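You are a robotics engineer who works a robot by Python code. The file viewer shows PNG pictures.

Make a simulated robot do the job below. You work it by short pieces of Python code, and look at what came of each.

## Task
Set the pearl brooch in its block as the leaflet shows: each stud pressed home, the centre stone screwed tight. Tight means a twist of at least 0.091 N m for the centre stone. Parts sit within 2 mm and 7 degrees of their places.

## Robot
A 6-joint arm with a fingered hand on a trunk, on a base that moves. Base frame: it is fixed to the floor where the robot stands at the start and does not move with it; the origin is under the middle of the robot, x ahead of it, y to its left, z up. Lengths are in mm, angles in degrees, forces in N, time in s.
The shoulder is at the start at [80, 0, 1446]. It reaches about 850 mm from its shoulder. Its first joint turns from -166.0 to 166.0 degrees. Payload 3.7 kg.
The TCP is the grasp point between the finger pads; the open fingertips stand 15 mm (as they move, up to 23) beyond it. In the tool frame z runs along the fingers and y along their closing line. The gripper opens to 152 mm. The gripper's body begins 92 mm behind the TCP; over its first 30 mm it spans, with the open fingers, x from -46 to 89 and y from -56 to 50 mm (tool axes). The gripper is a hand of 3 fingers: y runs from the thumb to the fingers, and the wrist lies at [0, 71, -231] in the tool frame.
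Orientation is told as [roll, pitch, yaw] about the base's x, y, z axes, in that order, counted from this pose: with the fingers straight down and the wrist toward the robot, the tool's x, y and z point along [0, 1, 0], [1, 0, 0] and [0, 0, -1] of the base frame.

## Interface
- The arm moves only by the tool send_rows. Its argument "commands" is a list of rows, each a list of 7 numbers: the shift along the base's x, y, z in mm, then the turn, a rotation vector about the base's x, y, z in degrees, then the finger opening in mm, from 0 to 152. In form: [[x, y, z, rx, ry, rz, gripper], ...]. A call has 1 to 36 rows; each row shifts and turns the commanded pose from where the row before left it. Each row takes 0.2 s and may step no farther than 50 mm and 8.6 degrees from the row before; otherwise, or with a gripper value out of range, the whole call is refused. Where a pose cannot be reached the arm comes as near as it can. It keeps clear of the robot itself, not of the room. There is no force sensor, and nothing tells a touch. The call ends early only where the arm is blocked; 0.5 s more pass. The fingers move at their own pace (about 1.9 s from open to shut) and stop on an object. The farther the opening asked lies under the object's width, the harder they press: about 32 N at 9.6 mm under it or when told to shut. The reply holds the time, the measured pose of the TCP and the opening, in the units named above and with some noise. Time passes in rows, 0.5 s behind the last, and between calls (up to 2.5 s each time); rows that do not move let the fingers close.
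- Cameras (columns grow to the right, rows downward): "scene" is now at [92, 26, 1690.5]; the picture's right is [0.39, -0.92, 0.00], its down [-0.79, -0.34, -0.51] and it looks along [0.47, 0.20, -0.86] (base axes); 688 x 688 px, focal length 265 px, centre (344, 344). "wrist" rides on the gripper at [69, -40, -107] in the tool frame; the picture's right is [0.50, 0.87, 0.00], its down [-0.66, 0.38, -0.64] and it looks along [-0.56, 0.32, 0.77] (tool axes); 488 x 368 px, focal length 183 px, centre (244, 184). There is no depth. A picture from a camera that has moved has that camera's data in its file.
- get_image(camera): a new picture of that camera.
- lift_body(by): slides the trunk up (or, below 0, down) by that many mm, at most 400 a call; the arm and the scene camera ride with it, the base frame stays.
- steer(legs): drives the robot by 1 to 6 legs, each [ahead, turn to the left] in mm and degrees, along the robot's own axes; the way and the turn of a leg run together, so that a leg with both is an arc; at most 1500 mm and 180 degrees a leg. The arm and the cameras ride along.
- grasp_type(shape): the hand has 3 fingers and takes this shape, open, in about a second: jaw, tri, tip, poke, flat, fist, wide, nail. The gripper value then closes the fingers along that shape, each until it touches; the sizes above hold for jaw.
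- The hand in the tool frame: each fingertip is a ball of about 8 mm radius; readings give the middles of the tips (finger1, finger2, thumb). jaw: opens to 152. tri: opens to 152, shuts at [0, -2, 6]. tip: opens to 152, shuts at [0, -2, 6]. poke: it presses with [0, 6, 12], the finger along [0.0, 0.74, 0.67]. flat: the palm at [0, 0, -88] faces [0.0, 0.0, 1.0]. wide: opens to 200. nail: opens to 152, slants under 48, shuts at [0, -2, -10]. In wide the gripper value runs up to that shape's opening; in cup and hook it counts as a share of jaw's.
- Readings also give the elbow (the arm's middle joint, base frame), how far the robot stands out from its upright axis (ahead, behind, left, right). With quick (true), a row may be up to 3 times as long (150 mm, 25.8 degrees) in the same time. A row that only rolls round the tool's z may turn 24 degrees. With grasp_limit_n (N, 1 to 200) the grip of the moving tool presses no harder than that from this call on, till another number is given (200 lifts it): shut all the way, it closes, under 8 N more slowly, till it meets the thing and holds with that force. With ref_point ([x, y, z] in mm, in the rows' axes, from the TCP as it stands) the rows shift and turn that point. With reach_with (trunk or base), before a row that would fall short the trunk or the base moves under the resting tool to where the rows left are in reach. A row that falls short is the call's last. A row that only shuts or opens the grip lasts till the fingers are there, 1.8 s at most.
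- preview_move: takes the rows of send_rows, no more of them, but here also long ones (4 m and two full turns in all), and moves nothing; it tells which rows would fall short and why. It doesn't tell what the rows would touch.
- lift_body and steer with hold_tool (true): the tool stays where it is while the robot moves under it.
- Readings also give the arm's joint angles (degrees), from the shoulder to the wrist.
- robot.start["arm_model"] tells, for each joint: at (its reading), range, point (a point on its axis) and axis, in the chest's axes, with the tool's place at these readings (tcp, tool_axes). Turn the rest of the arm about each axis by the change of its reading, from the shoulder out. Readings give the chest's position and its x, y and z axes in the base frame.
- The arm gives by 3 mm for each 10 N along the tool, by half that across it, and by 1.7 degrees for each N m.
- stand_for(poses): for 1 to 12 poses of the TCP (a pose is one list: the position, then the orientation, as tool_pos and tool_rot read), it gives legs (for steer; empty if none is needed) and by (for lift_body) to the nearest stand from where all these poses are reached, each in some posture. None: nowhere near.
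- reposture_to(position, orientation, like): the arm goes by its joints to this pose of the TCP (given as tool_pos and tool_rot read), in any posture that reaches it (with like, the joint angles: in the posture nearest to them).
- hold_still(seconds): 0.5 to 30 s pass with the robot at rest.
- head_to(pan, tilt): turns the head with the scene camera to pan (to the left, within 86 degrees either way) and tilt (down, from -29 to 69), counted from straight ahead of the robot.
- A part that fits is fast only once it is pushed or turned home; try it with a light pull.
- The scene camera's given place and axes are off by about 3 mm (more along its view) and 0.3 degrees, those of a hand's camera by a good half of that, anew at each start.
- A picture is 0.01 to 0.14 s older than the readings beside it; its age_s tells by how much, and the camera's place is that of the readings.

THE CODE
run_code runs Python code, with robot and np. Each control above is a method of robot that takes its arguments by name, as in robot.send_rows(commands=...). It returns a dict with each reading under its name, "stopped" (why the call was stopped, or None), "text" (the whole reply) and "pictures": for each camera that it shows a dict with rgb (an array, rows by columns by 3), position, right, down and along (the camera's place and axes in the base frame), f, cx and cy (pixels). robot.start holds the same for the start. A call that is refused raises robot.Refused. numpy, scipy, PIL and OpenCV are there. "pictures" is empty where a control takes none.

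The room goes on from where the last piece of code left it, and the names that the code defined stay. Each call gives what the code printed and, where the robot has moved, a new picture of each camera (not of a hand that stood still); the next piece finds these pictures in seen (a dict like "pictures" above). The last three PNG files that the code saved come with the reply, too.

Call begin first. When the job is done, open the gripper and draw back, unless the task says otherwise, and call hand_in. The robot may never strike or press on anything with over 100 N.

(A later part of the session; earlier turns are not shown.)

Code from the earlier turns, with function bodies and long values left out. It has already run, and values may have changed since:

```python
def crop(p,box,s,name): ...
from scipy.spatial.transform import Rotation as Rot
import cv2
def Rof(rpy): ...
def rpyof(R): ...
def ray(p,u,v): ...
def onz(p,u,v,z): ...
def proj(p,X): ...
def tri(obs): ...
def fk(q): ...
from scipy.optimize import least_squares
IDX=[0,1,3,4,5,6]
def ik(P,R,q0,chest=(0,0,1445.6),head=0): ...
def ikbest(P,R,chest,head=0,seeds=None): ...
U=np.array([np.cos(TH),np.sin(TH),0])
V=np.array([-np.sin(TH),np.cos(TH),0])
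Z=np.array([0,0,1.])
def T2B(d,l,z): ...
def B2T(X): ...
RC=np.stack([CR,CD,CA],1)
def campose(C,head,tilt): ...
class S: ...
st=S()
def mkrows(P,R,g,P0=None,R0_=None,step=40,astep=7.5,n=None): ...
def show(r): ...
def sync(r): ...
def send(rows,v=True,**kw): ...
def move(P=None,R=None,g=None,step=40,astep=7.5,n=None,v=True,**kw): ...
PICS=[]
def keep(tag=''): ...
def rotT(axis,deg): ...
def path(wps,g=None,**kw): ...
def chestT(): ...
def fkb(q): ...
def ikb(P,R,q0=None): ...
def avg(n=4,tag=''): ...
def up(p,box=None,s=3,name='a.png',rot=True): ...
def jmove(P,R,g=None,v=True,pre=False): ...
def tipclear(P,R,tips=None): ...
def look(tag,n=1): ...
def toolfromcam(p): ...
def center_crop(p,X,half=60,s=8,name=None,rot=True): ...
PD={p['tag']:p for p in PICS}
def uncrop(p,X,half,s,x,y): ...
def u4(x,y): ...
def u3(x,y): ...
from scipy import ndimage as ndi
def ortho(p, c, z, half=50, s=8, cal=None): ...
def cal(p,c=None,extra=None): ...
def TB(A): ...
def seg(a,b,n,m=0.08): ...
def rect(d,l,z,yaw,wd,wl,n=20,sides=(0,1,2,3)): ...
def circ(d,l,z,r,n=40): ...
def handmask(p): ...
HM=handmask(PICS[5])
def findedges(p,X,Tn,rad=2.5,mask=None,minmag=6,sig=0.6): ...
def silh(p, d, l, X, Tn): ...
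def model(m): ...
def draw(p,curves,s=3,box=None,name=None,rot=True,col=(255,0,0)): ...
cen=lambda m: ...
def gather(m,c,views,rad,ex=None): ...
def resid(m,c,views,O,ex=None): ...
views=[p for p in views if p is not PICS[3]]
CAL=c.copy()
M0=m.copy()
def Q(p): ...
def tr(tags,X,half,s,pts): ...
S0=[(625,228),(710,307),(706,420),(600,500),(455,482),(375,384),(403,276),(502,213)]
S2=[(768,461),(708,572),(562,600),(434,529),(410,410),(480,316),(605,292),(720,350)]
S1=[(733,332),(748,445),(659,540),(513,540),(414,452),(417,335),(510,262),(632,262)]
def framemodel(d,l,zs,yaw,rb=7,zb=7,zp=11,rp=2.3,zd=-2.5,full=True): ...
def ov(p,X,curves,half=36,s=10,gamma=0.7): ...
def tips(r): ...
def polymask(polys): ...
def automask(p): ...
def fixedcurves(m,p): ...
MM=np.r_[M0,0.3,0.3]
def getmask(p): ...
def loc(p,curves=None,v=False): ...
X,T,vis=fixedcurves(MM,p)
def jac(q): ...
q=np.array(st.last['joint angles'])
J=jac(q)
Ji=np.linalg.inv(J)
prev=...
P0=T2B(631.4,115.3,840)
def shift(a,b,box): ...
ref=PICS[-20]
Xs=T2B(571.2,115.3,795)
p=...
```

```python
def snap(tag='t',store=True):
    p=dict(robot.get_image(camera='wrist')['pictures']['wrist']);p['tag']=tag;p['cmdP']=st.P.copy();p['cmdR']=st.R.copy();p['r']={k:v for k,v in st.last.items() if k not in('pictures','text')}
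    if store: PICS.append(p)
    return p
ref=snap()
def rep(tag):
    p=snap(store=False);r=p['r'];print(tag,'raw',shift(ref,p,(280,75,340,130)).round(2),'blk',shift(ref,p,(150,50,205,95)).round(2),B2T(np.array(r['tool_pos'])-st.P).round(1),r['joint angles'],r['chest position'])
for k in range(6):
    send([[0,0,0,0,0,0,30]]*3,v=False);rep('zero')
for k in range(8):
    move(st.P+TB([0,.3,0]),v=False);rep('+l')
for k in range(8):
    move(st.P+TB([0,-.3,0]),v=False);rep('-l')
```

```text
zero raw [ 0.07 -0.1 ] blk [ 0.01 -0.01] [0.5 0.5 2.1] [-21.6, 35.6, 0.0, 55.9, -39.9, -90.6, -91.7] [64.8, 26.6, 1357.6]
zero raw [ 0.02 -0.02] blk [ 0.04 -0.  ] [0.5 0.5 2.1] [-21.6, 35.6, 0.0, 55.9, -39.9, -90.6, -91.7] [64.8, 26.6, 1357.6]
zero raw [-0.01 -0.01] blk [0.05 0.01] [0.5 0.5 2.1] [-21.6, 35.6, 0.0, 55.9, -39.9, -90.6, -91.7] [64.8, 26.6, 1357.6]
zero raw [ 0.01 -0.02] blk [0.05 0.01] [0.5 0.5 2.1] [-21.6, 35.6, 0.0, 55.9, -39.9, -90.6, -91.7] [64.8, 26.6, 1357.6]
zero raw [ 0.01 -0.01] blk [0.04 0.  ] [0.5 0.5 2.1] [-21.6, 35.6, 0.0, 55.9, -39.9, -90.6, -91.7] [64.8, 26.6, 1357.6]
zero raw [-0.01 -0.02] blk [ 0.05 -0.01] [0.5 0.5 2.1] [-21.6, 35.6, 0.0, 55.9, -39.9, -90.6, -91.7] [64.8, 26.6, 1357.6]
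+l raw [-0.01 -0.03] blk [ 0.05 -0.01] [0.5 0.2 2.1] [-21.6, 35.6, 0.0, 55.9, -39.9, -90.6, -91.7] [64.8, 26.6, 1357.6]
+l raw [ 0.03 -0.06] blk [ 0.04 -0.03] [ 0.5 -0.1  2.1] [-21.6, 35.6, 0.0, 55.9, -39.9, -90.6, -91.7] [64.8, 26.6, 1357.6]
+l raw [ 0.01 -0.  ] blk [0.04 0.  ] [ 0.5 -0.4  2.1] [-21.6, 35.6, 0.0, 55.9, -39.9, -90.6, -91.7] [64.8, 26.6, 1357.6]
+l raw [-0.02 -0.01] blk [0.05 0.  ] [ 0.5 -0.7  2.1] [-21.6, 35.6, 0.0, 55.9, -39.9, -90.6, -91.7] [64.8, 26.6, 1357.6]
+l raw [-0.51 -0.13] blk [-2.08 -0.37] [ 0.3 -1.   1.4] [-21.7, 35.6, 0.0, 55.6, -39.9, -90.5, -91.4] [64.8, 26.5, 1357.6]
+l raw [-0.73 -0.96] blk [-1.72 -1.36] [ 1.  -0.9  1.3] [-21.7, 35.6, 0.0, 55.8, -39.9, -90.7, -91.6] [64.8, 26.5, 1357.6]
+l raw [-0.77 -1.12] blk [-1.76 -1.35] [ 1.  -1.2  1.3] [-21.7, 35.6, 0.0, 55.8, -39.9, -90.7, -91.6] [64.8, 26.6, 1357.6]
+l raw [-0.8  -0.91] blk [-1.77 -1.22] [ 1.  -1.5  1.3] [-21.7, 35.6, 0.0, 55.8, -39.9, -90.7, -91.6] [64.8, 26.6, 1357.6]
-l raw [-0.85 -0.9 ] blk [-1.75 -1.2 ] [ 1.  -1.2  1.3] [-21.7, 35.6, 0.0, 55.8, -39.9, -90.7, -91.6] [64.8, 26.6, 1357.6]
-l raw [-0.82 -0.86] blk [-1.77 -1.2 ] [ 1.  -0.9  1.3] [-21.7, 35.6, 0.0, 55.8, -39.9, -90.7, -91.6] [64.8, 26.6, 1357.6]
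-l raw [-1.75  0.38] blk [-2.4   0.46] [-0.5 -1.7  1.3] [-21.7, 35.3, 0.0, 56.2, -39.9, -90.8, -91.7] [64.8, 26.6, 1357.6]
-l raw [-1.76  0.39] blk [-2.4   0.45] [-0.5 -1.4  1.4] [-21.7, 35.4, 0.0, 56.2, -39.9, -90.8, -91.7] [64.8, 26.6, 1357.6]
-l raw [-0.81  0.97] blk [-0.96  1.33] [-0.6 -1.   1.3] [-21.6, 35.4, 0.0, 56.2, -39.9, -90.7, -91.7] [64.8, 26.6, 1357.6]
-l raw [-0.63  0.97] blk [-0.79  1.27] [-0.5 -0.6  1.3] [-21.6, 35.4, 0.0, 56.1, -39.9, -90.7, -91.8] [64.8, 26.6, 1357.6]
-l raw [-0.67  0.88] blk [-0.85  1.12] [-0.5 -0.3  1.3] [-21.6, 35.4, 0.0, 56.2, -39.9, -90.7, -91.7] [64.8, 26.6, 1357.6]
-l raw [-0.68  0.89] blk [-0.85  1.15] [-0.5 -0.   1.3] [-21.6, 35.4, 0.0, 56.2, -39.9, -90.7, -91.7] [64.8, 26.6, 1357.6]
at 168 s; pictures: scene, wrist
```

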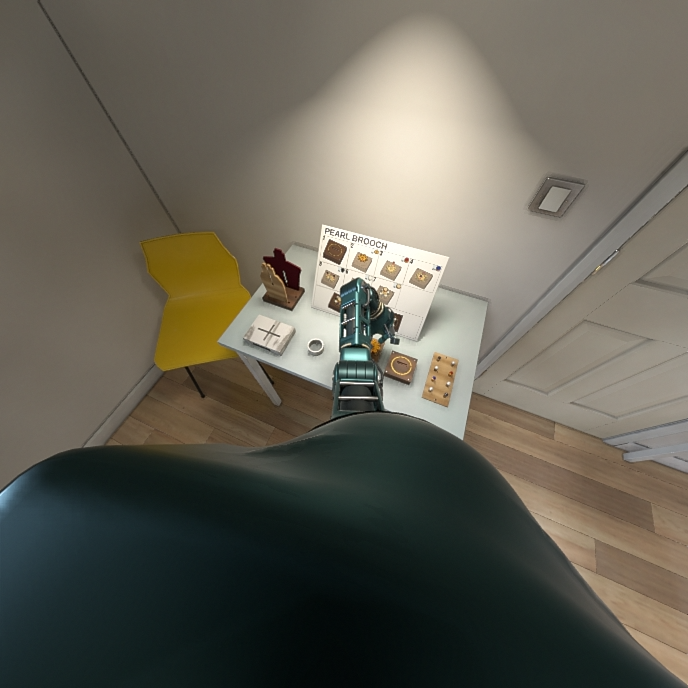

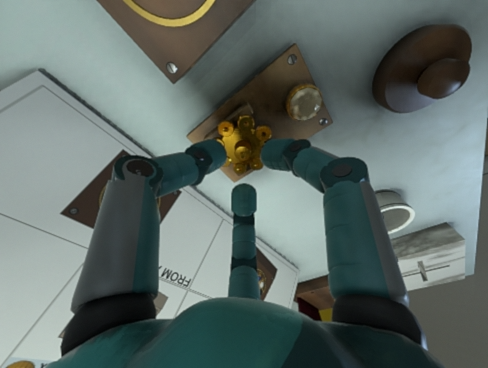

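```python
move(T2B(600,40,870),v=False)
send([[0,0,0,0,0,0,130]],v=False)
CV=[]
lst=[(592,0,850,135,0,0),(592,0,835,135,0,0),(592,0,835,165,0,0),(592,0,835,186,0,0),(592,0,870,186,0,0),(592,30,845,160,0,0),(560,10,845,140,0,0),(592,-35,845,140,0,0),(592,0,835,112,0,0),(592,0,835,97,0,0),(600,0,850,105,-20,0),(592,0,850,150,0,-20),(592,0,850,150,0,15),(592,0,850,150,-20,0),(580,0,850,150,12,0)]
for i,(d,l,z,yaw,tv,tu) in enumerate(lst):
    P=T2B(d,l,z);R=rotT(V,tv)@rotT(U,tu)@Rof([0,0,yaw]);q,e=ikb(P,R);tc=tipclear(P,R)
    if e>.1 or tc[0].min()<30 or tc[1].min()<825: print('skip',i,q.round(),e,tc);continue
    move(P,R,v=False);p=look('c%d'%i,2);loc(p,v=True);CV.append(p)
move(T2B(592,0,850),Rof([0,0,135.5]))
X,T,vis=fixedcurves(MM,CV[1]);draw(Q(CV[1]),[X[vis]],name='a.png')
```

```text
c0 T [589.71  -0.36 851.58] rpy [ -0.03  -0.09 135.01] vs cmd [-2.29 -0.36  1.58] ex [-0.19  0.22  0.79  0.02 -0.03  0.04] (233, 0.18)
c1 T [590.07  -0.01 836.84] rpy [ -0.13  -0.11 134.99] vs cmd [-1.93 -0.01  1.84] ex [ 0.94  0.85  0.46  0.01 -0.03  0.12] (223, 0.18)
c2 T [590.61  -0.65 836.26] rpy [ -0.08   0.04 165.07] vs cmd [-1.39 -0.65  1.26] ex [-0.61  0.38  0.28  0.02  0.    0.07] (245, 0.15)
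c3 T [590.12  -0.89 836.12] rpy [   0.2    -0.23 -174.02] vs cmd [-1.88 -0.89  1.12] ex [ 0.04  0.39 -0.58 -0.02  0.14  0.11] (219, 0.17)
c4 T [590.37  -0.6  870.86] rpy [  -0.2    -0.38 -174.02] vs cmd [-1.63 -0.6   0.86] ex [ 0.36  1.03  0.28 -0.01  0.12  0.12] (238, 0.16)
c5 T [590.15  29.83 846.76] rpy [ -0.25   0.17 160.29] vs cmd [-1.85 -0.17  1.76] ex [ 0.84  0.49  0.49  0.02 -0.02  0.05] (251, 0.17)
c6 T [557.38   8.84 847.82] rpy [ -0.18  -0.   140.16] vs cmd [-2.62 -1.16  2.82] ex [ 1.41  0.9  -0.95 -0.01 -0.03 -0.08] (210, 0.2)
c7 T [590.48 -36.72 846.99] rpy [ -0.16  -0.04 140.2 ] vs cmd [-1.52 -1.72  1.99] ex [ 0.33 -0.34 -0.12 -0.01  0.09 -0.07] (246, 0.18)
c8 T [591.32  -0.78 836.91] rpy [  0.     0.04 112.14] vs cmd [-0.68 -0.78  1.91] ex [ 1.62 -0.04  0.24  0.03  0.1  -0.04] (231, 0.1)
c9 T [590.82  -0.47 836.76] rpy [-0.17  0.05 97.28] vs cmd [-1.18 -0.47  1.76] ex [ 0.11 -0.52  0.54 -0.05  0.07  0.03] (210, 0.13)
skip 10 [-10.  15.   0.  89. -42. -97. -73.] 7.601707915182321e-13 (array([159.,  80., 131.]), array([824., 867., 841.]))
skip 11 [ -18.   21.    0.   75.  -56.  -86. -115.] 4.3972054519275387e-13 (array([196.,  95., 105.]), array([847., 821., 865.]))
c12 T [590.37  -0.16 852.24] rpy [ -9.26 -11.76 151.02] vs cmd [-1.63 -0.16  2.24] ex [-0.09  1.77 -0.83  0.1   0.02  0.  ] (276, 0.21)
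skip 13 [ -10.    5.    0.   99.  -41.  -68. -108.] 2.1577847265454762e-13 (array([176., 111., 103.]), array([819., 853., 860.]))
c14 T [577.63   0.31 851.76] rpy [  9.44  -7.5  149.32] vs cmd [-2.37  0.31  1.76] ex [-0.08  0.57  1.06 -0.01  0.08 -0.01] (233, 0.17)
t 196.2 pos [544.7, 230.9, 851.2] rot [-0.2, 0.0, 135.7] open 128.2 q [-8.8, 21.2, 0.0, 82.8, -38.5, -92.0, -109.5] chestz 1357.5 stop None
   err [-0.2 -0.4  1.2] [ 0.14 -0.14  0.2 ]
at 196 s; pictures: scene, wrist, a.png
```

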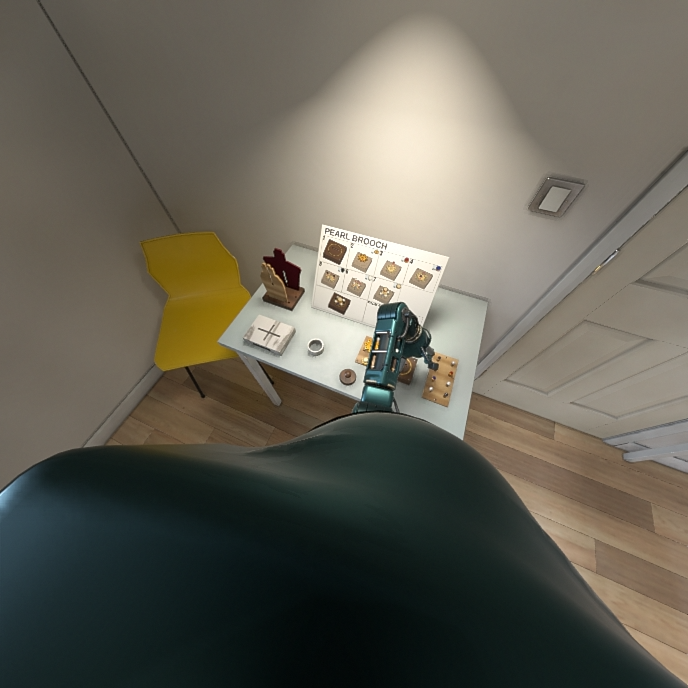

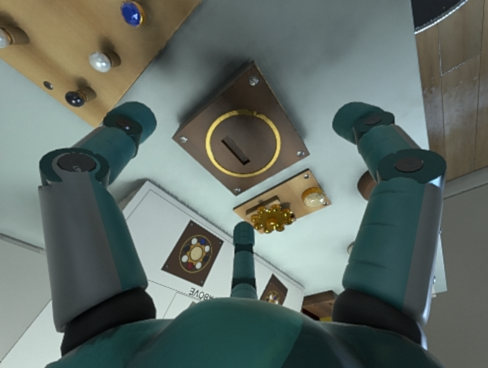

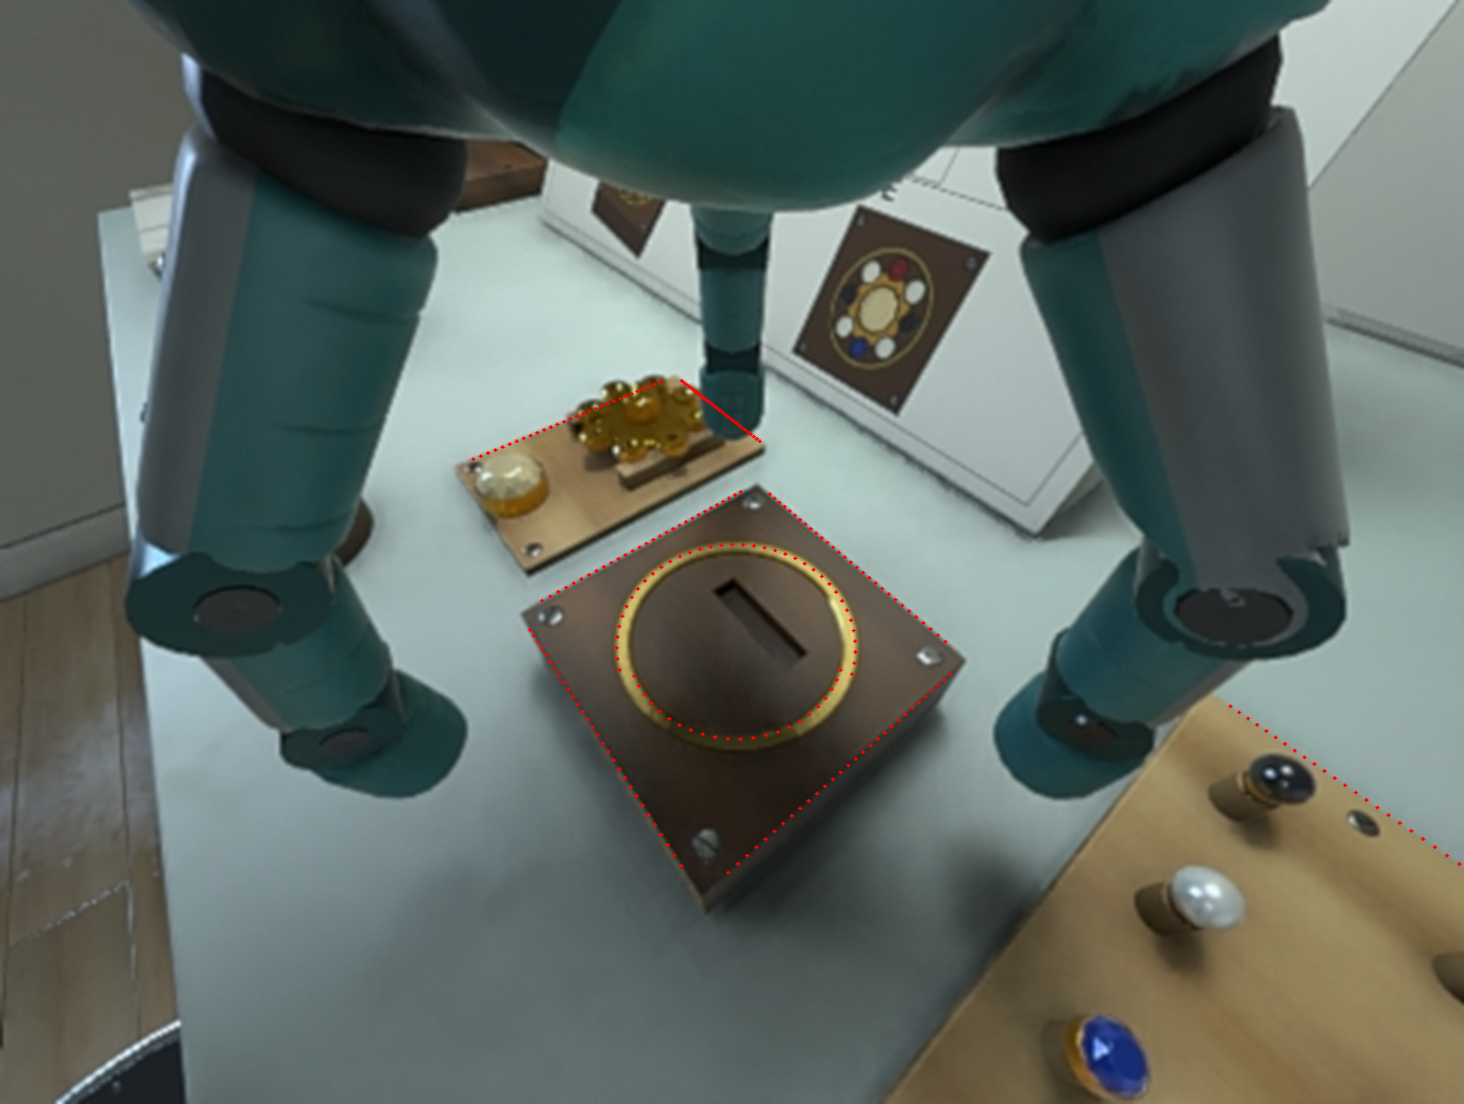

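```python
def findedges(p,X,Tn,rad=2.5,mask=None,minmag=6,sig=0.6):
    XB=TB(X);uv=proj(p,XB);uv2=proj(p,TB(X+Tn*0.1));t=uv2-uv;t/=np.linalg.norm(t,axis=1)[:,None];n=np.stack([-t[:,1],t[:,0]],1)
    s=np.arange(-rad-2,rad+2.01,0.125)
    im=p['rgb'].astype(np.float32);prof=0
    for k in (-1,0,1):
        W=np.clip(uv[:,None]+n[:,None]*s[None,:,None]+k*t[:,None]-0.5,-50,600)
        prof=prof+cv2.remap(im,W[...,0].astype(np.float32),W[...,1].astype(np.float32),cv2.INTER_CUBIC)/3
    g=np.linalg.norm(ndi.gaussian_filter1d(prof,sig*8,axis=1,order=1,mode='nearest'),axis=2)*8
    g=g[:,16:-16];s=s[16:-16];i=g.argmax(1);mag=g.max(1);ar=np.arange(len(i));j=np.clip(i,1,len(s)-2)
    den=g[ar,j-1]-2*g[ar,j]+g[ar,j+1];off=np.clip(0.5*(g[ar,j-1]-g[ar,j+1])/np.where(np.abs(den)<1e-9,-1e-9,den),-1,1)*.125
    ok=(i>0)&(i<len(s)-1)&(mag>minmag)&(uv[:,0]>4)&(uv[:,0]<484)&(uv[:,1]>4)&(uv[:,1]<364)&((XB-p['position'])@p['along']>0)
    if mask is not None: ok&=~mask[np.clip(uv[:,1].astype(int),0,367),np.clip(uv[:,0].astype(int),0,487)]
    return uv+n*(s[j]+off)[:,None],n,ok
names='bd bl bz byaw bw ro ri rd rl rz rwd rwl pd pl pz pwd pwl rh ryaw pyaw sd sl swd swl'.split()
MM=np.r_[MM[:20],8,0,8.2,33.5]
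def curves(m):
    c,s=np.cos(np.radians(m[3])),np.sin(np.radians(m[3]));sc=(m[0]+c*m[20]-s*m[21],m[1]+s*m[20]+c*m[21])
    return [(rect(m[0],m[1],m[2],m[3],m[4],m[4],30),(m[0],m[1]),'far'),(rect(m[0],m[1],m[2],m[3],m[4],m[4],20),(m[0],m[1]),'near'),
      (circ(m[0],m[1],m[2]+m[17],m[5],60),(m[0],m[1]),'far'),(circ(m[0],m[1],m[2]+m[17],m[6],60),(m[0],m[1]),'near'),
      (rect(m[7],m[8],m[9],m[18],m[10],m[11],30),(m[7],m[8]),'far'),(rect(m[12],m[13],m[14],m[19],m[15],m[16],30),(m[12],m[13]),'far'),
      (rect(sc[0],sc[1],m[2],m[3],m[22],m[23],10),sc,'all')]
NC=7
def visib(p,cv):
    (X,T),c,kind=cv;f=silh(p,c[0],c[1],X,T)
    return f if kind=='far' else ~f if kind=='near' else np.ones(len(X),bool)
def outsign(p,cv,n):
    (X,T),c,kind=cv;o=np.stack([-T[:,1],T[:,0],0*T[:,0]],1);o*=np.sign(((X[:,:2]-c)*o[:,:2]).sum(1))[:,None]
    return np.sign(((proj(p,TB(X+o*.1))-proj(p,TB(X)))*n).sum(1))
BV=[p for p in views if p['tag']!='first']+CV
for p in BV: getmask(p)
from scipy.sparse import lil_matrix
nv=len(BV);ex=np.array([p['ex'] for p in BV]);m=MM.copy();c=CAL.copy();bias=np.zeros(NC);nm=len(m)
def occluded(p,X):
    # points hidden by the block (ray test against its box)
    C=B2T(p['position']);t=np.linspace(.02,.5,40)[:,None,None];Y=X[None]+(C-X)[None]*t
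    return ((np.abs(Y[...,0]-592)<46)&(np.abs(Y[...,1]-.4)<46)&(Y[...,2]<809)).any(0)|((np.hypot(Y[...,0]-631.4,Y[...,1]-115.3)<30)&(np.abs(Y[...,2]-799)<5)).any(0)
for it,rad in enumerate((2,1.5,1.2)):
    O=[];cvs=curves(m)
    for vi,p in enumerate(BV):
        q=cal(p,c,ex[vi])
        for k,cv in enumerate(cvs):
            E,n,ok=findedges(q,*cv[0],rad,p['mask']);ok&=visib(q,cv)
            if k in(4,5): ok&=~occluded(q,cv[0][0])
            if ok.any(): O.append((vi,k,ok,E[ok],(n*outsign(q,cv,n)[:,None])[ok]))
    def f(x,parts=False):
        m=x[:nm];c=x[nm:nm+6];b=x[nm+6:nm+6+NC];e=x[nm+6+NC:].reshape(nv,6)
        Xs=[TB(cv[0][0]) for cv in curves(m)];Qs=[cal(p,c,e[i]) for i,p in enumerate(BV)]
        rs=[((proj(Qs[vi],Xs[k][ok])-E)*n).sum(1)+b[k] for vi,k,ok,E,n in O]
        if parts: return rs
        r=np.concatenate(rs);r=np.sign(r)*.25*np.sqrt(np.log1p((r/.25)**2))
        return np.r_[r/.3,c[:3]/1.5,c[3:]/.2,b/.3,(m-MM)/3,(e[:,:3]/.5).ravel(),(e[:,3:]/.08).ravel()]
    x0=np.r_[m,c,bias,ex.ravel()]
    for k in range(6):
        r0=f(x0);ng=nm+6+NC;J=np.zeros((len(r0),len(x0)))
        for i in range(ng): x=x0.copy();x[i]+=1e-4;J[:,i]=(f(x)-r0)/1e-4
        own=np.r_[np.concatenate([[o[0]]*len(o[3]) for o in O]),[-1]*(6+NC+nm),np.repeat(np.arange(nv),3),np.repeat(np.arange(nv),3)].astype(int)
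        for j in range(6):
            x=x0.copy();x[ng+j::6]+=1e-4;d=(f(x)-r0)/1e-4;w=np.where(own>=0)[0];J[w,ng+own[w]*6+j]=d[w]
        dx=np.linalg.lstsq(J,-r0,rcond=None)[0];a=1
        while a>.05 and (f(x0+a*dx)**2).sum()>(r0**2).sum(): a/=2
        x0=x0+a*dx
    m=x0[:nm];c=x0[nm:nm+6];bias=x0[nm+6:ng];ex=x0[ng:].reshape(nv,6)
    print(it,(f(x0)**2).sum(),len(r0))
sd=np.sqrt(np.diag(np.linalg.inv(J.T@J)))
print({n:(round(float(v),2),round(float(s_),2)) for n,v,s_ in zip(names,m,sd)});print('cal',c.round(2),sd[nm:nm+6].round(2),'tool',(RC@c[:3]).round(2),'bias',bias.round(2));print(ex.std(0).round(2))
rs=f(x0,True)
for k in range(NC): r=np.concatenate([x for x,o in zip(rs,O) if o[1]==k]);print(k,len(r),np.median(np.abs(r)).round(3))
```

```text
0 1961.8321747002353 5357
1 1456.0064696427585 5399
2 1278.8240951343082 5379
{'bd': (592.19, 0.23), 'bl': (0.51, 0.23), 'bz': (809.43, 0.8), 'byaw': (0.33, 0.08), 'bw': (90.22, 0.18), 'ro': (33.07, 0.09), 'ri': (30.22, 0.09), 'rd': (612.93, 0.29), 'rl': (-134.56, 0.3), 'rz': (787.65, 0.81), 'rwd': (180.19, 0.34), 'rwl': (83.93, 0.21), 'pd': (614.08, 0.29), 'pl': (115.11, 0.38), 'pz': (787.46, 0.83), 'pwd': (115.41, 0.32), 'pwl': (73.5, 0.81), 'rh': (1.93, 0.07), 'ryaw': (0.28, 0.08), 'pyaw': (0.26, 0.09), 'sd': (8.04, 0.03), 'sl': (-0.0, 0.02), 'swd': (9.11, 0.11), 'swl': (34.06, 0.12)}
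cal [-0.02  0.02  0.16 -0.05  0.11 -0.16] [0.25 0.57 0.57 0.04 0.05 0.06] tool [-0.11  0.04  0.12] bias [-0.14 -0.41  0.26 -0.13 -0.12 -0.2  -0.33]
[0.52 0.47 0.51 0.05 0.04 0.05]
0 1538 0.057
1 366 0.193
2 661 0.064
3 379 0.12
4 532 0.072
5 991 0.081
6 731 0.112
at 196 s; pictures: none, as the robot has not moved
```

```python
MM=m.copy();CAL=c.copy();BIAS=bias.copy()
for p,e in zip(BV,ex): p['ex']=e.copy()
USE=[0,1,2,3,4,5,6];EXTRAMASK=None
def loc(p,v=False,use=None):
    e=np.zeros(6);cvs=curves(MM);mask=getmask(p);use=USE if use is None else use
    if EXTRAMASK is not None: mask=mask|EXTRAMASK(p)
    for rad in (2.5,2,1.5,1.2):
        q=cal(p,CAL,e);XS=[];ES=[];NS=[];BS=[];WS=[]
        for k in use:
            cv=cvs[k];E,n,ok=findedges(q,*cv[0],rad,mask);ok&=visib(q,cv)
            if k in(4,5): ok&=~occluded(q,cv[0][0])
            XS.append(TB(cv[0][0])[ok]);ES.append(E[ok]);NS.append((n*outsign(q,cv,n)[:,None])[ok]);BS.append(np.full(ok.sum(),BIAS[k]));WS.append(np.full(ok.sum(),[1,.4,1,.6,1,1,.6][k]))
        XS,ES,NS=map(np.vstack,(XS,ES,NS));BS=np.concatenate(BS);WS=np.concatenate(WS)
        f=lambda e:((proj(cal(p,CAL,e),XS)-ES)*NS).sum(1)+BS
        sc=.25 if rad<2 else .6
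        def g(e):
            r=f(e);return np.r_[WS*np.sign(r)*sc*np.sqrt(np.log1p((r/sc)**2))/.3,e[:3]/.55,e[3:]/.06]
        e=least_squares(g,e,method='lm').x
    p['ex']=e;p['P'],p['R']=toolfromcam(cal(p,np.zeros(6),e));p['T']=B2T(p['P']);p['fit']=(len(XS),round(float(np.median(np.abs(f(e)))),2))
    if v: print(p['tag'],'T',p['T'].round(2),'rpy',rpyof(p['R']).round(2),'vs cmd',B2T(p['P']-p['cmdP']).round(2),'rd-T',(B2T(np.array(p['r']['tool_pos']))-p['T']).round(1),p['fit'])
    return p
send([[0,0,0,0,0,0,30]],v=False);robot.hold_still(seconds=1)
for k in range(10):
    move(st.P-Z*1.5,v=False);loc(snap('dn'),v=True)
for k in range(3):
    move(st.P+Z*5,v=False);loc(snap('up5'),v=True)
for k in range(4):
    move(st.P-Z*4,n=6,v=False);loc(snap('dn4'),v=True)
```

```text
dn T [591.08  -0.33 849.6 ] rpy [ -0.17  -0.11 135.72] vs cmd [-0.92 -0.33  1.1 ] rd-T [ 1.1  0.4 -0.3] (166, 0.08)
dn T [591.09  -0.3  847.41] rpy [ -0.18  -0.09 135.71] vs cmd [-0.91 -0.3   0.41] rd-T [ 1.9 -0.5 -0.4] (158, 0.09)
dn T [591.14  -1.16 845.24] rpy [ -0.2   -0.11 135.72] vs cmd [-0.86 -1.16 -0.26] rd-T [ 1.7 -1.3 -1.1] (160, 0.08)
dn T [591.47  -1.34 844.6 ] rpy [ -0.19  -0.16 135.73] vs cmd [-0.53 -1.34  0.6 ] rd-T [ 0.9 -0.6 -0.8] (159, 0.09)
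dn T [591.39  -1.26 843.32] rpy [ -0.18  -0.11 135.67] vs cmd [-0.61 -1.26  0.82] rd-T [ 0.6  0.8 -0.6] (156, 0.08)
dn T [591.48  -1.24 842.11] rpy [ -0.25  -0.13 135.73] vs cmd [-0.52 -1.24  1.11] rd-T [ 2.2 -0.5 -0.7] (153, 0.08)
dn T [591.42  -1.3  841.09] rpy [ -0.28  -0.09 135.66] vs cmd [-0.58 -1.3   1.59] rd-T [0.8 0.2 0.5] (151, 0.08)
dn T [591.63  -1.21 839.84] rpy [ -0.24  -0.11 135.72] vs cmd [-0.37 -1.21  1.84] rd-T [ 1.2 -0.3 -0.7] (152, 0.09)
dn T [591.57  -1.25 838.68] rpy [ -0.34  -0.1  135.66] vs cmd [-0.43 -1.25  2.18] rd-T [ 1.3 -0.4 -0.4] (150, 0.1)
dn T [590.8   -1.58 836.53] rpy [ -0.26  -0.1  135.69] vs cmd [-1.2  -1.58  1.53] rd-T [ 1.4 -0.7 -0.1] (141, 0.08)
up5 T [591.61  -1.39 841.81] rpy [ -0.24  -0.12 135.7 ] vs cmd [-0.39 -1.39  1.81] rd-T [ 0.4  1.  -0.8] (158, 0.09)
up5 T [591.07  -1.5  846.83] rpy [ -0.37  -0.1  135.73] vs cmd [-0.93 -1.5   1.83] rd-T [ 0.1 -0.7 -1. ] (166, 0.07)
up5 T [590.72  -1.66 851.66] rpy [ -0.19  -0.15 135.69] vs cmd [-1.28 -1.66  1.66] rd-T [0.8 0.4 0. ] (168, 0.08)
dn4 T [591.34  -0.82 847.96] rpy [ -0.19  -0.14 135.7 ] vs cmd [-0.66 -0.82  1.96] rd-T [1.1 0.1 0.1] (163, 0.1)
dn4 T [590.38  -0.97 843.84] rpy [ -0.16  -0.1  135.67] vs cmd [-1.62 -0.97  1.84] rd-T [ 1.3  0.6 -0.6] (156, 0.09)
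dn4 T [591.29  -1.21 838.96] rpy [ -0.24  -0.13 135.71] vs cmd [-0.71 -1.21  0.96] rd-T [ 0.1 -1.3 -0.9] (151, 0.09)
dn4 T [591.34  -1.11 835.29] rpy [ -0.27  -0.08 135.64] vs cmd [-0.66 -1.11  1.29] rd-T [ 1.4 -0.2  0.4] (139, 0.09)
at 212 s; pictures: scene, wrist
```

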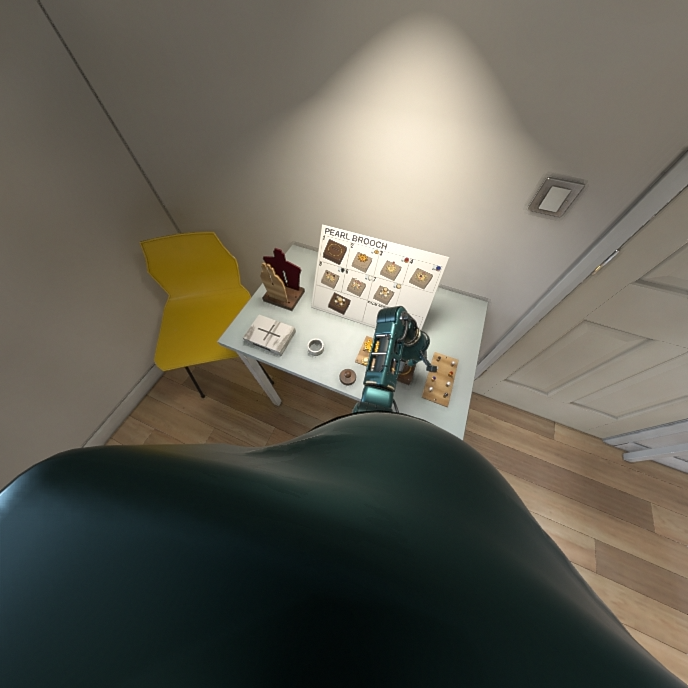

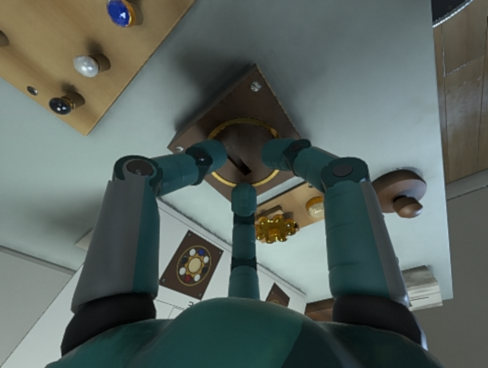

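```python
D=[];D2=[]
for p in PICS:
    if 'r' in p and 'tool_pos' in p['r']:
        P_,R_=toolfromcam(p);D.append(R_.T@(np.array(p['r']['tool_pos'])-P_))
for p in BV:
    if 'r' in p:
        P_,R_=toolfromcam(cal(p,np.zeros(6),p['ex']));D2.append(R_.T@(np.array(p['r']['tool_pos'])-P_))
D=np.unique(np.round(D,1),axis=0);print(len(D),D.mean(0),D.std(0),np.mean(D2,0),np.std(D2,0))
def socketcurves(f,rs=6.0):
    o=[]
    for k in range(8):
        a=np.radians(f[3]+45*k);c=(f[0]+f[4]*np.cos(a),f[1]+f[4]*np.sin(a));o.append((circ(c[0],c[1],f[2],f[5],32),c,'far'))
    return o
def fitframe(ps,f0,free=(0,1,2,3,4,5),v=True,skip=()):
    f=np.array(f0,float);free=list(free)
    for rad in (2,1.5,1.0):
        O=[]
        for p in ps:
            q=Q(p)
            for k,cv in enumerate(socketcurves(f)):
                if k in skip: continue
                E,n,ok=findedges(q,*cv[0],rad,getmask(p),minmag=4)
                X=cv[0][0];C=B2T(q['position']);o=(X[:,:2]-cv[1])/f[5];d=C[:2]-X[:,:2];d/=np.linalg.norm(d,axis=1)[:,None]
                ok&=(o*d).sum(1)<0.05
                O.append((q,k,ok,E[ok],n[ok]))
        def g(x):
            h=f.copy();h[free]=x;cs=socketcurves(h)
            r=np.concatenate([((proj(q,TB(cs[k][0][0][ok]))-E)*n).sum(1) for q,k,ok,E,n in O]);return r
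        s=least_squares(g,f[free],loss='cauchy',f_scale=.25);f[free]=s.x
    if v: print('frame',f.round(2),len(s.fun),np.median(np.abs(s.fun)).round(2))
    return f
FR=fitframe([PD[t] for t in('fr0','fr1','fr2')],[631.4,115.3,803,.3,22.5,6])
FR=fitframe([PD[t] for t in('fr0','fr1','fr2','top1','bl0','bl1','bl2','leaf2')],FR)
```

```text
61 [-0.57540984 -0.80163934  0.24262295] [0.75371337 0.8875259  0.66934248] [-0.68396345 -0.49373433  0.05964667] [0.68433072 0.61860855 0.50527701]
frame [631.83 115.99 802.61   0.44  22.62   5.99] 384 0.23
frame [631.85 116.12 802.19   0.38  22.61   6.06] 834 0.23
at 212 s; pictures: none, as the robot has not moved
```

```python
CP=np.array([69.55,-39.45,-107.1])
X=T2B(620,118,780);tg=['fr0','fr1','fr2']
print(np.mean([tr(tg,X,70,7,[S0[k],S1[k],S2[k]])[0] for k in range(8)],0))
def servo(T,R=None,tol=.45,ztol=.7,tries=5,v=True,tag='s',off=None):
    # bring the TCP (or tool point off) to table point T by the camera's own localisation
    T=np.array(T,float)
    for i in range(tries+1):
        p=loc(snap(tag));cur=p['T'] if off is None else B2T(p['P']+p['R']@off);e=T-cur
        if v: print('  servo',i,'at',cur.round(2),'err',e.round(2),'rpy',rpyof(p['R']).round(2),p['fit'])
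        if (np.hypot(*e[:2])<tol and abs(e[2])<ztol) or i==tries: break
        assert np.linalg.norm(e)<6
        move(st.P+TB(e)*(1 if i==0 else .8),v=False,n=2)
    return p
move(st.P+Z*20,v=False)
send([[0,0,0,0,0,0,26]],v=False)
move(T2B(631.7,115.8,853),Rof([0,0,135.5]),v=False)
move(T2B(631.7,115.8,826),v=False,step=10)
p=servo([631.7,115.7,826])
def view(p,name='a.png',s=8,box=(184,110,304,220),cur=[],gamma=.75):
    q=dict(Q(p));q['rgb']=(255*(q['rgb']/255.)**gamma).astype(np.uint8);return draw(q,cur,s,box,name)
view(p,cur=framemodel(631.7,115.7,802.8,.4))
```

```text
[631.5375 115.65   803.5125]
  servo 0 at [632.37 115.35 825.91] err [-0.67  0.35  0.09] rpy [ -0.22  -0.02 135.69] (85, 0.1)
  servo 1 at [630.66 115.15 826.06] err [ 1.04  0.55 -0.06] rpy [ -0.19  -0.19 135.7 ] (86, 0.08)
  servo 2 at [631.66 115.74 826.1 ] err [ 0.04 -0.04 -0.1 ] rpy [ -0.19  -0.13 135.72] (85, 0.08)
at 217 s; pictures: scene, wrist, a.png
```

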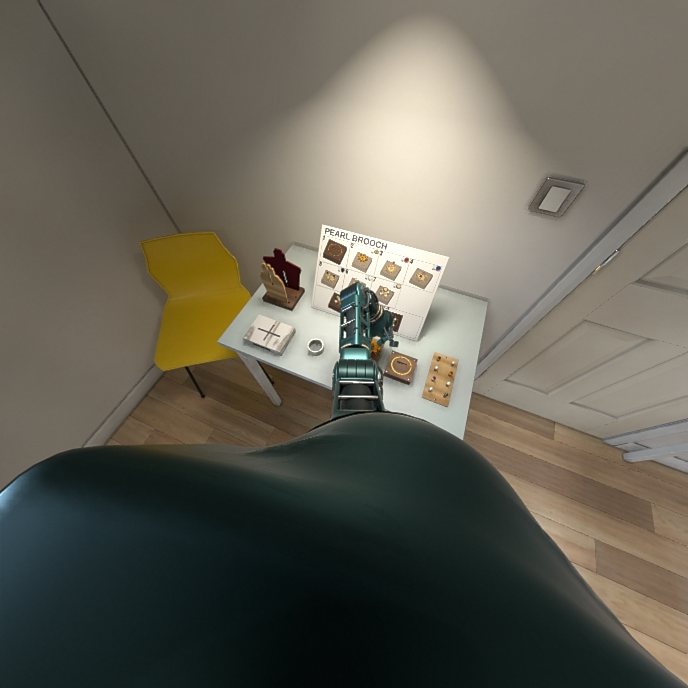

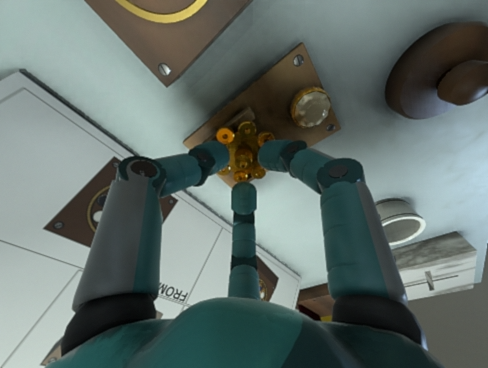

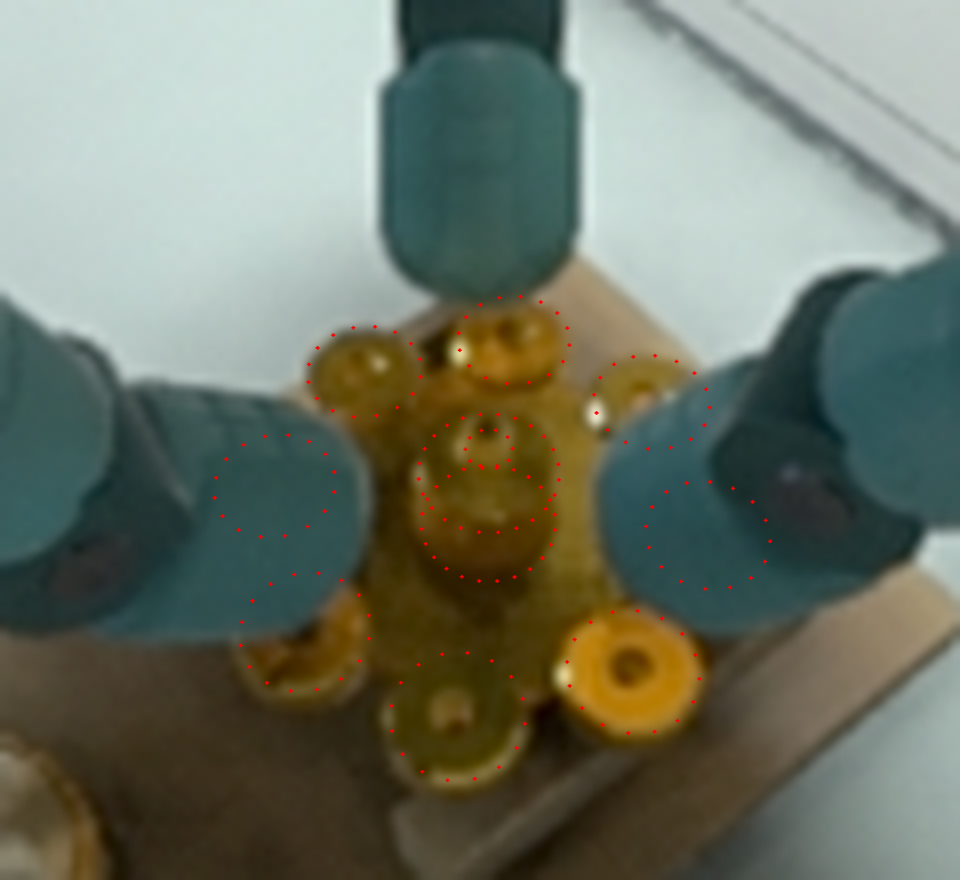

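```python
def ballcurves(p,tp=None,r=8,n=28):
    tp=np.array(p['r']['fingertips']) if tp is None else np.array(tp);o=[]
    for t in tp: o.append(sph(p,B2T(p['P']+p['R']@t),r,n)[0])
    return o
def sph(p,c,r,n=28):
    C=B2T(Q(p)['position']);d=np.array(c)-C;L=np.linalg.norm(d);d/=L;a=np.cross(d,[0,0,1.]);a/=np.linalg.norm(a);b=np.cross(d,a)
    t=np.linspace(0,2*np.pi,n,endpoint=False)[:,None];rr=r*np.sqrt(1-r*r/L/L)
    return np.array(c)-d*r*r/L+rr*(a*np.cos(t)+b*np.sin(t)),-a*np.sin(t)+b*np.cos(t)
pA=p
for dz in (4,2.5,1.2):
    r=move(st.P-Z*dz,n=3,v=False);p=loc(snap('fg'),v=True);print(tips(r))
view(p,cur=ballcurves(p))
```

```text
fg T [631.47 115.6  822.58] rpy [ -0.17  -0.17 135.71] vs cmd [-0.39 -0.99  0.54] rd-T [0.3 0.2 0.2] (78, 0.07)
('rad', [21.0, 21.1, 21.8], 'z', [6.2, 5.3, 5.9], 'op', 25.8)
fg T [631.6  115.81 820.82] rpy [ -0.25  -0.1  135.68] vs cmd [-0.26 -0.78  1.28] rd-T [ 0.9 -0.4  0.5] (85, 0.09)
('rad', [21.0, 21.1, 21.8], 'z', [6.2, 5.3, 5.9], 'op', 25.8)
fg T [631.8  115.98 819.88] rpy [ -0.24  -0.13 135.69] vs cmd [-0.07 -0.61  1.54] rd-T [ 0.9  0.  -0.9] (81, 0.1)
('rad', [21.0, 21.1, 21.8], 'z', [6.2, 5.3, 5.9], 'op', 25.8)
at 220 s; pictures: scene, wrist, a.png
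```

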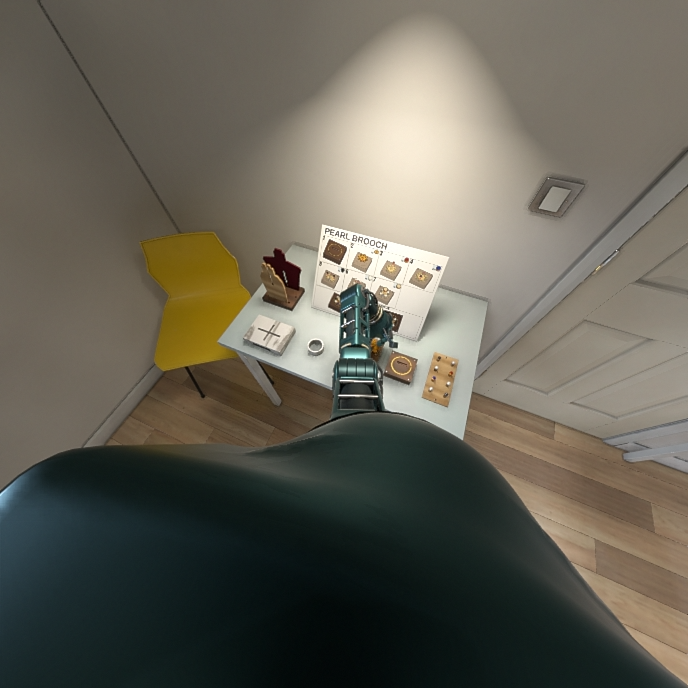

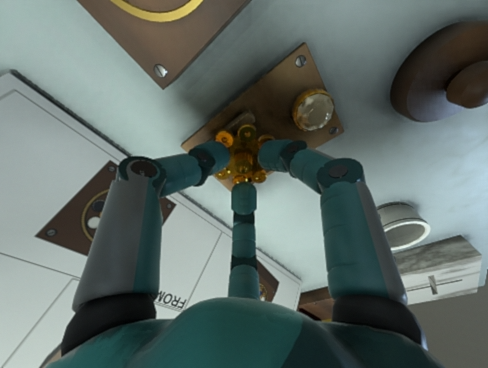

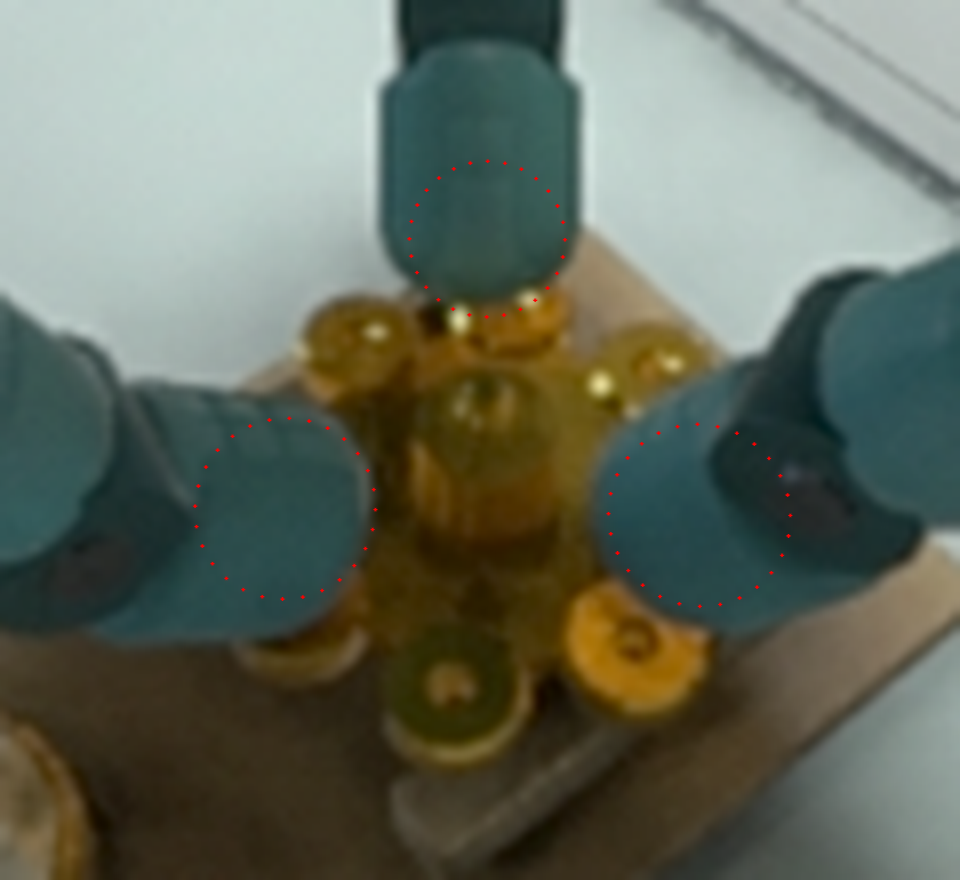

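```python
CP=np.array([69.28,-40.0,-107.1])
ref=p
for dz in (1.2,1.2,1.0):
    r=move(st.P-Z*dz,n=2,v=False);p=loc(snap('fg'),v=True);print(tips(r),'far finger shift',shift(ref,p,(228,188,260,214)).round(2),'near',shift(ref,p,(196,138,222,170)).round(2),shift(ref,p,(268,136,296,170)).round(2))
view(p)
```

```text
fg T [631.35 116.45 818.58] rpy [ -0.23  -0.09 135.72] vs cmd [-0.52 -0.14  1.44] rd-T [-0.3 -1.   0.7] (80, 0.07)
('rad', [21.0, 21.1, 21.8], 'z', [6.2, 5.3, 5.9], 'op', 25.8) far finger shift [-0.02  0.12] near [-0.06 -0.02] [-0.03  0.17]
fg T [631.49 116.5  817.02] rpy [ -0.16  -0.1  135.63] vs cmd [-0.37 -0.08  1.08] rd-T [ 1.  -1.3 -0.3] (79, 0.09)
('rad', [21.0, 21.1, 21.8], 'z', [6.2, 5.3, 5.9], 'op', 25.9) far finger shift [-0.02  0.23] near [-0.17 -0.07] [0.02 0.31]
fg T [631.73 116.23 816.85] rpy [ -0.2   -0.15 135.65] vs cmd [-0.13 -0.36  1.91] rd-T [ 1.1 -1.4 -0.5] (80, 0.08)
('rad', [21.0, 21.1, 21.8], 'z', [6.0, 5.3, 5.9], 'op', 26.5) far finger shift [-0.01  0.2 ] near [-0.01 -0.23] [0.65 0.09]
at 222 s; pictures: scene, wrist, a.png
```

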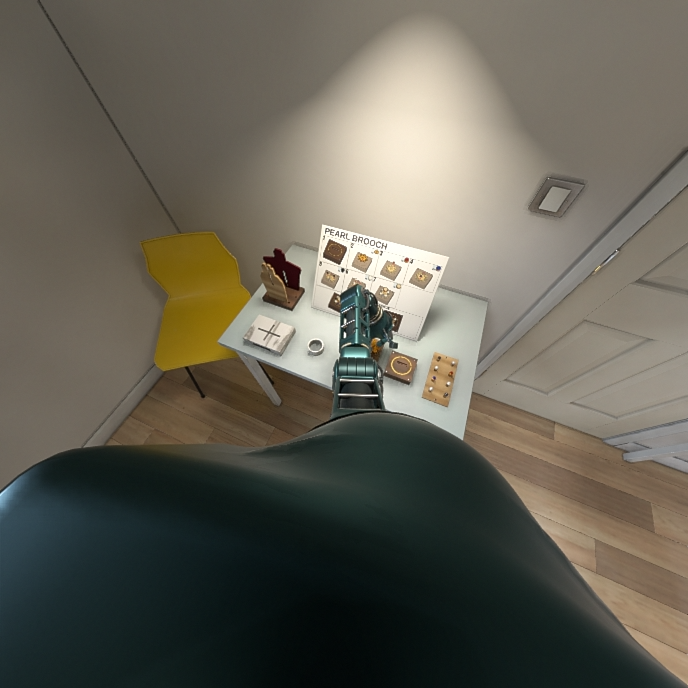

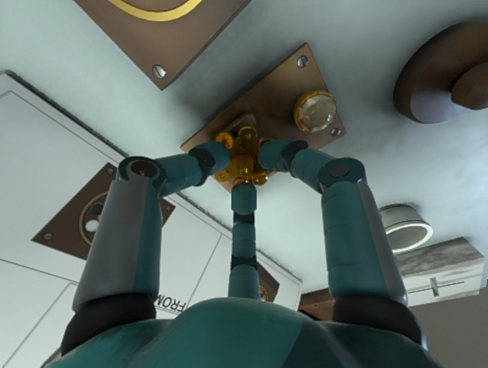

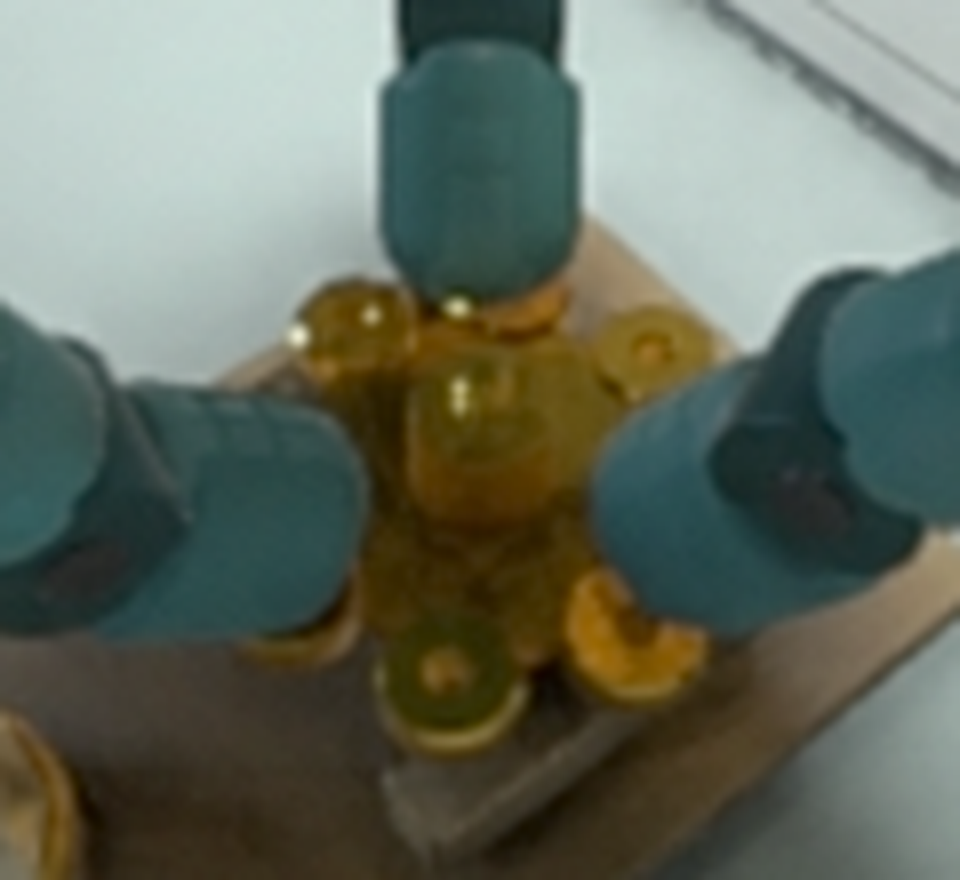

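```python
pre=p
r=send([[0,0,0,0,0,0,0]],grasp_limit_n=7);print(tips(r))
r=robot.hold_still(seconds=1.5);st.last=r;print(tips(r))
p=loc(snap('fgrip'),v=True);view(p,cur=framemodel(631.7,115.7,802.8,.4))
```

```text
t 223.0 pos [536.8, 353.6, 815.3] rot [-0.1, 0.0, 135.7] open 11.3 q [-21.6, 36.5, 0.0, 48.5, -40.1, -85.3, -87.5] chestz 1358.8 stop None
   err [ 0.7 -0.6  0.4] [ 0.07 -0.07  0.2 ]
('rad', [12.5, 13.4, 12.8], 'z', [6.0, 6.1, 4.9], 'op', 11.3)
('rad', [12.5, 12.7, 12.5], 'z', [6.0, 5.4, 5.9], 'op', 11.5)
fgrip T [631.78 115.56 815.82] rpy [ -0.18  -0.13 135.66] vs cmd [-0.08 -1.03  0.88] rd-T [ 0.6  0.2 -0.4] (81, 0.08)
at 225 s; pictures: scene, wrist, a.png
```

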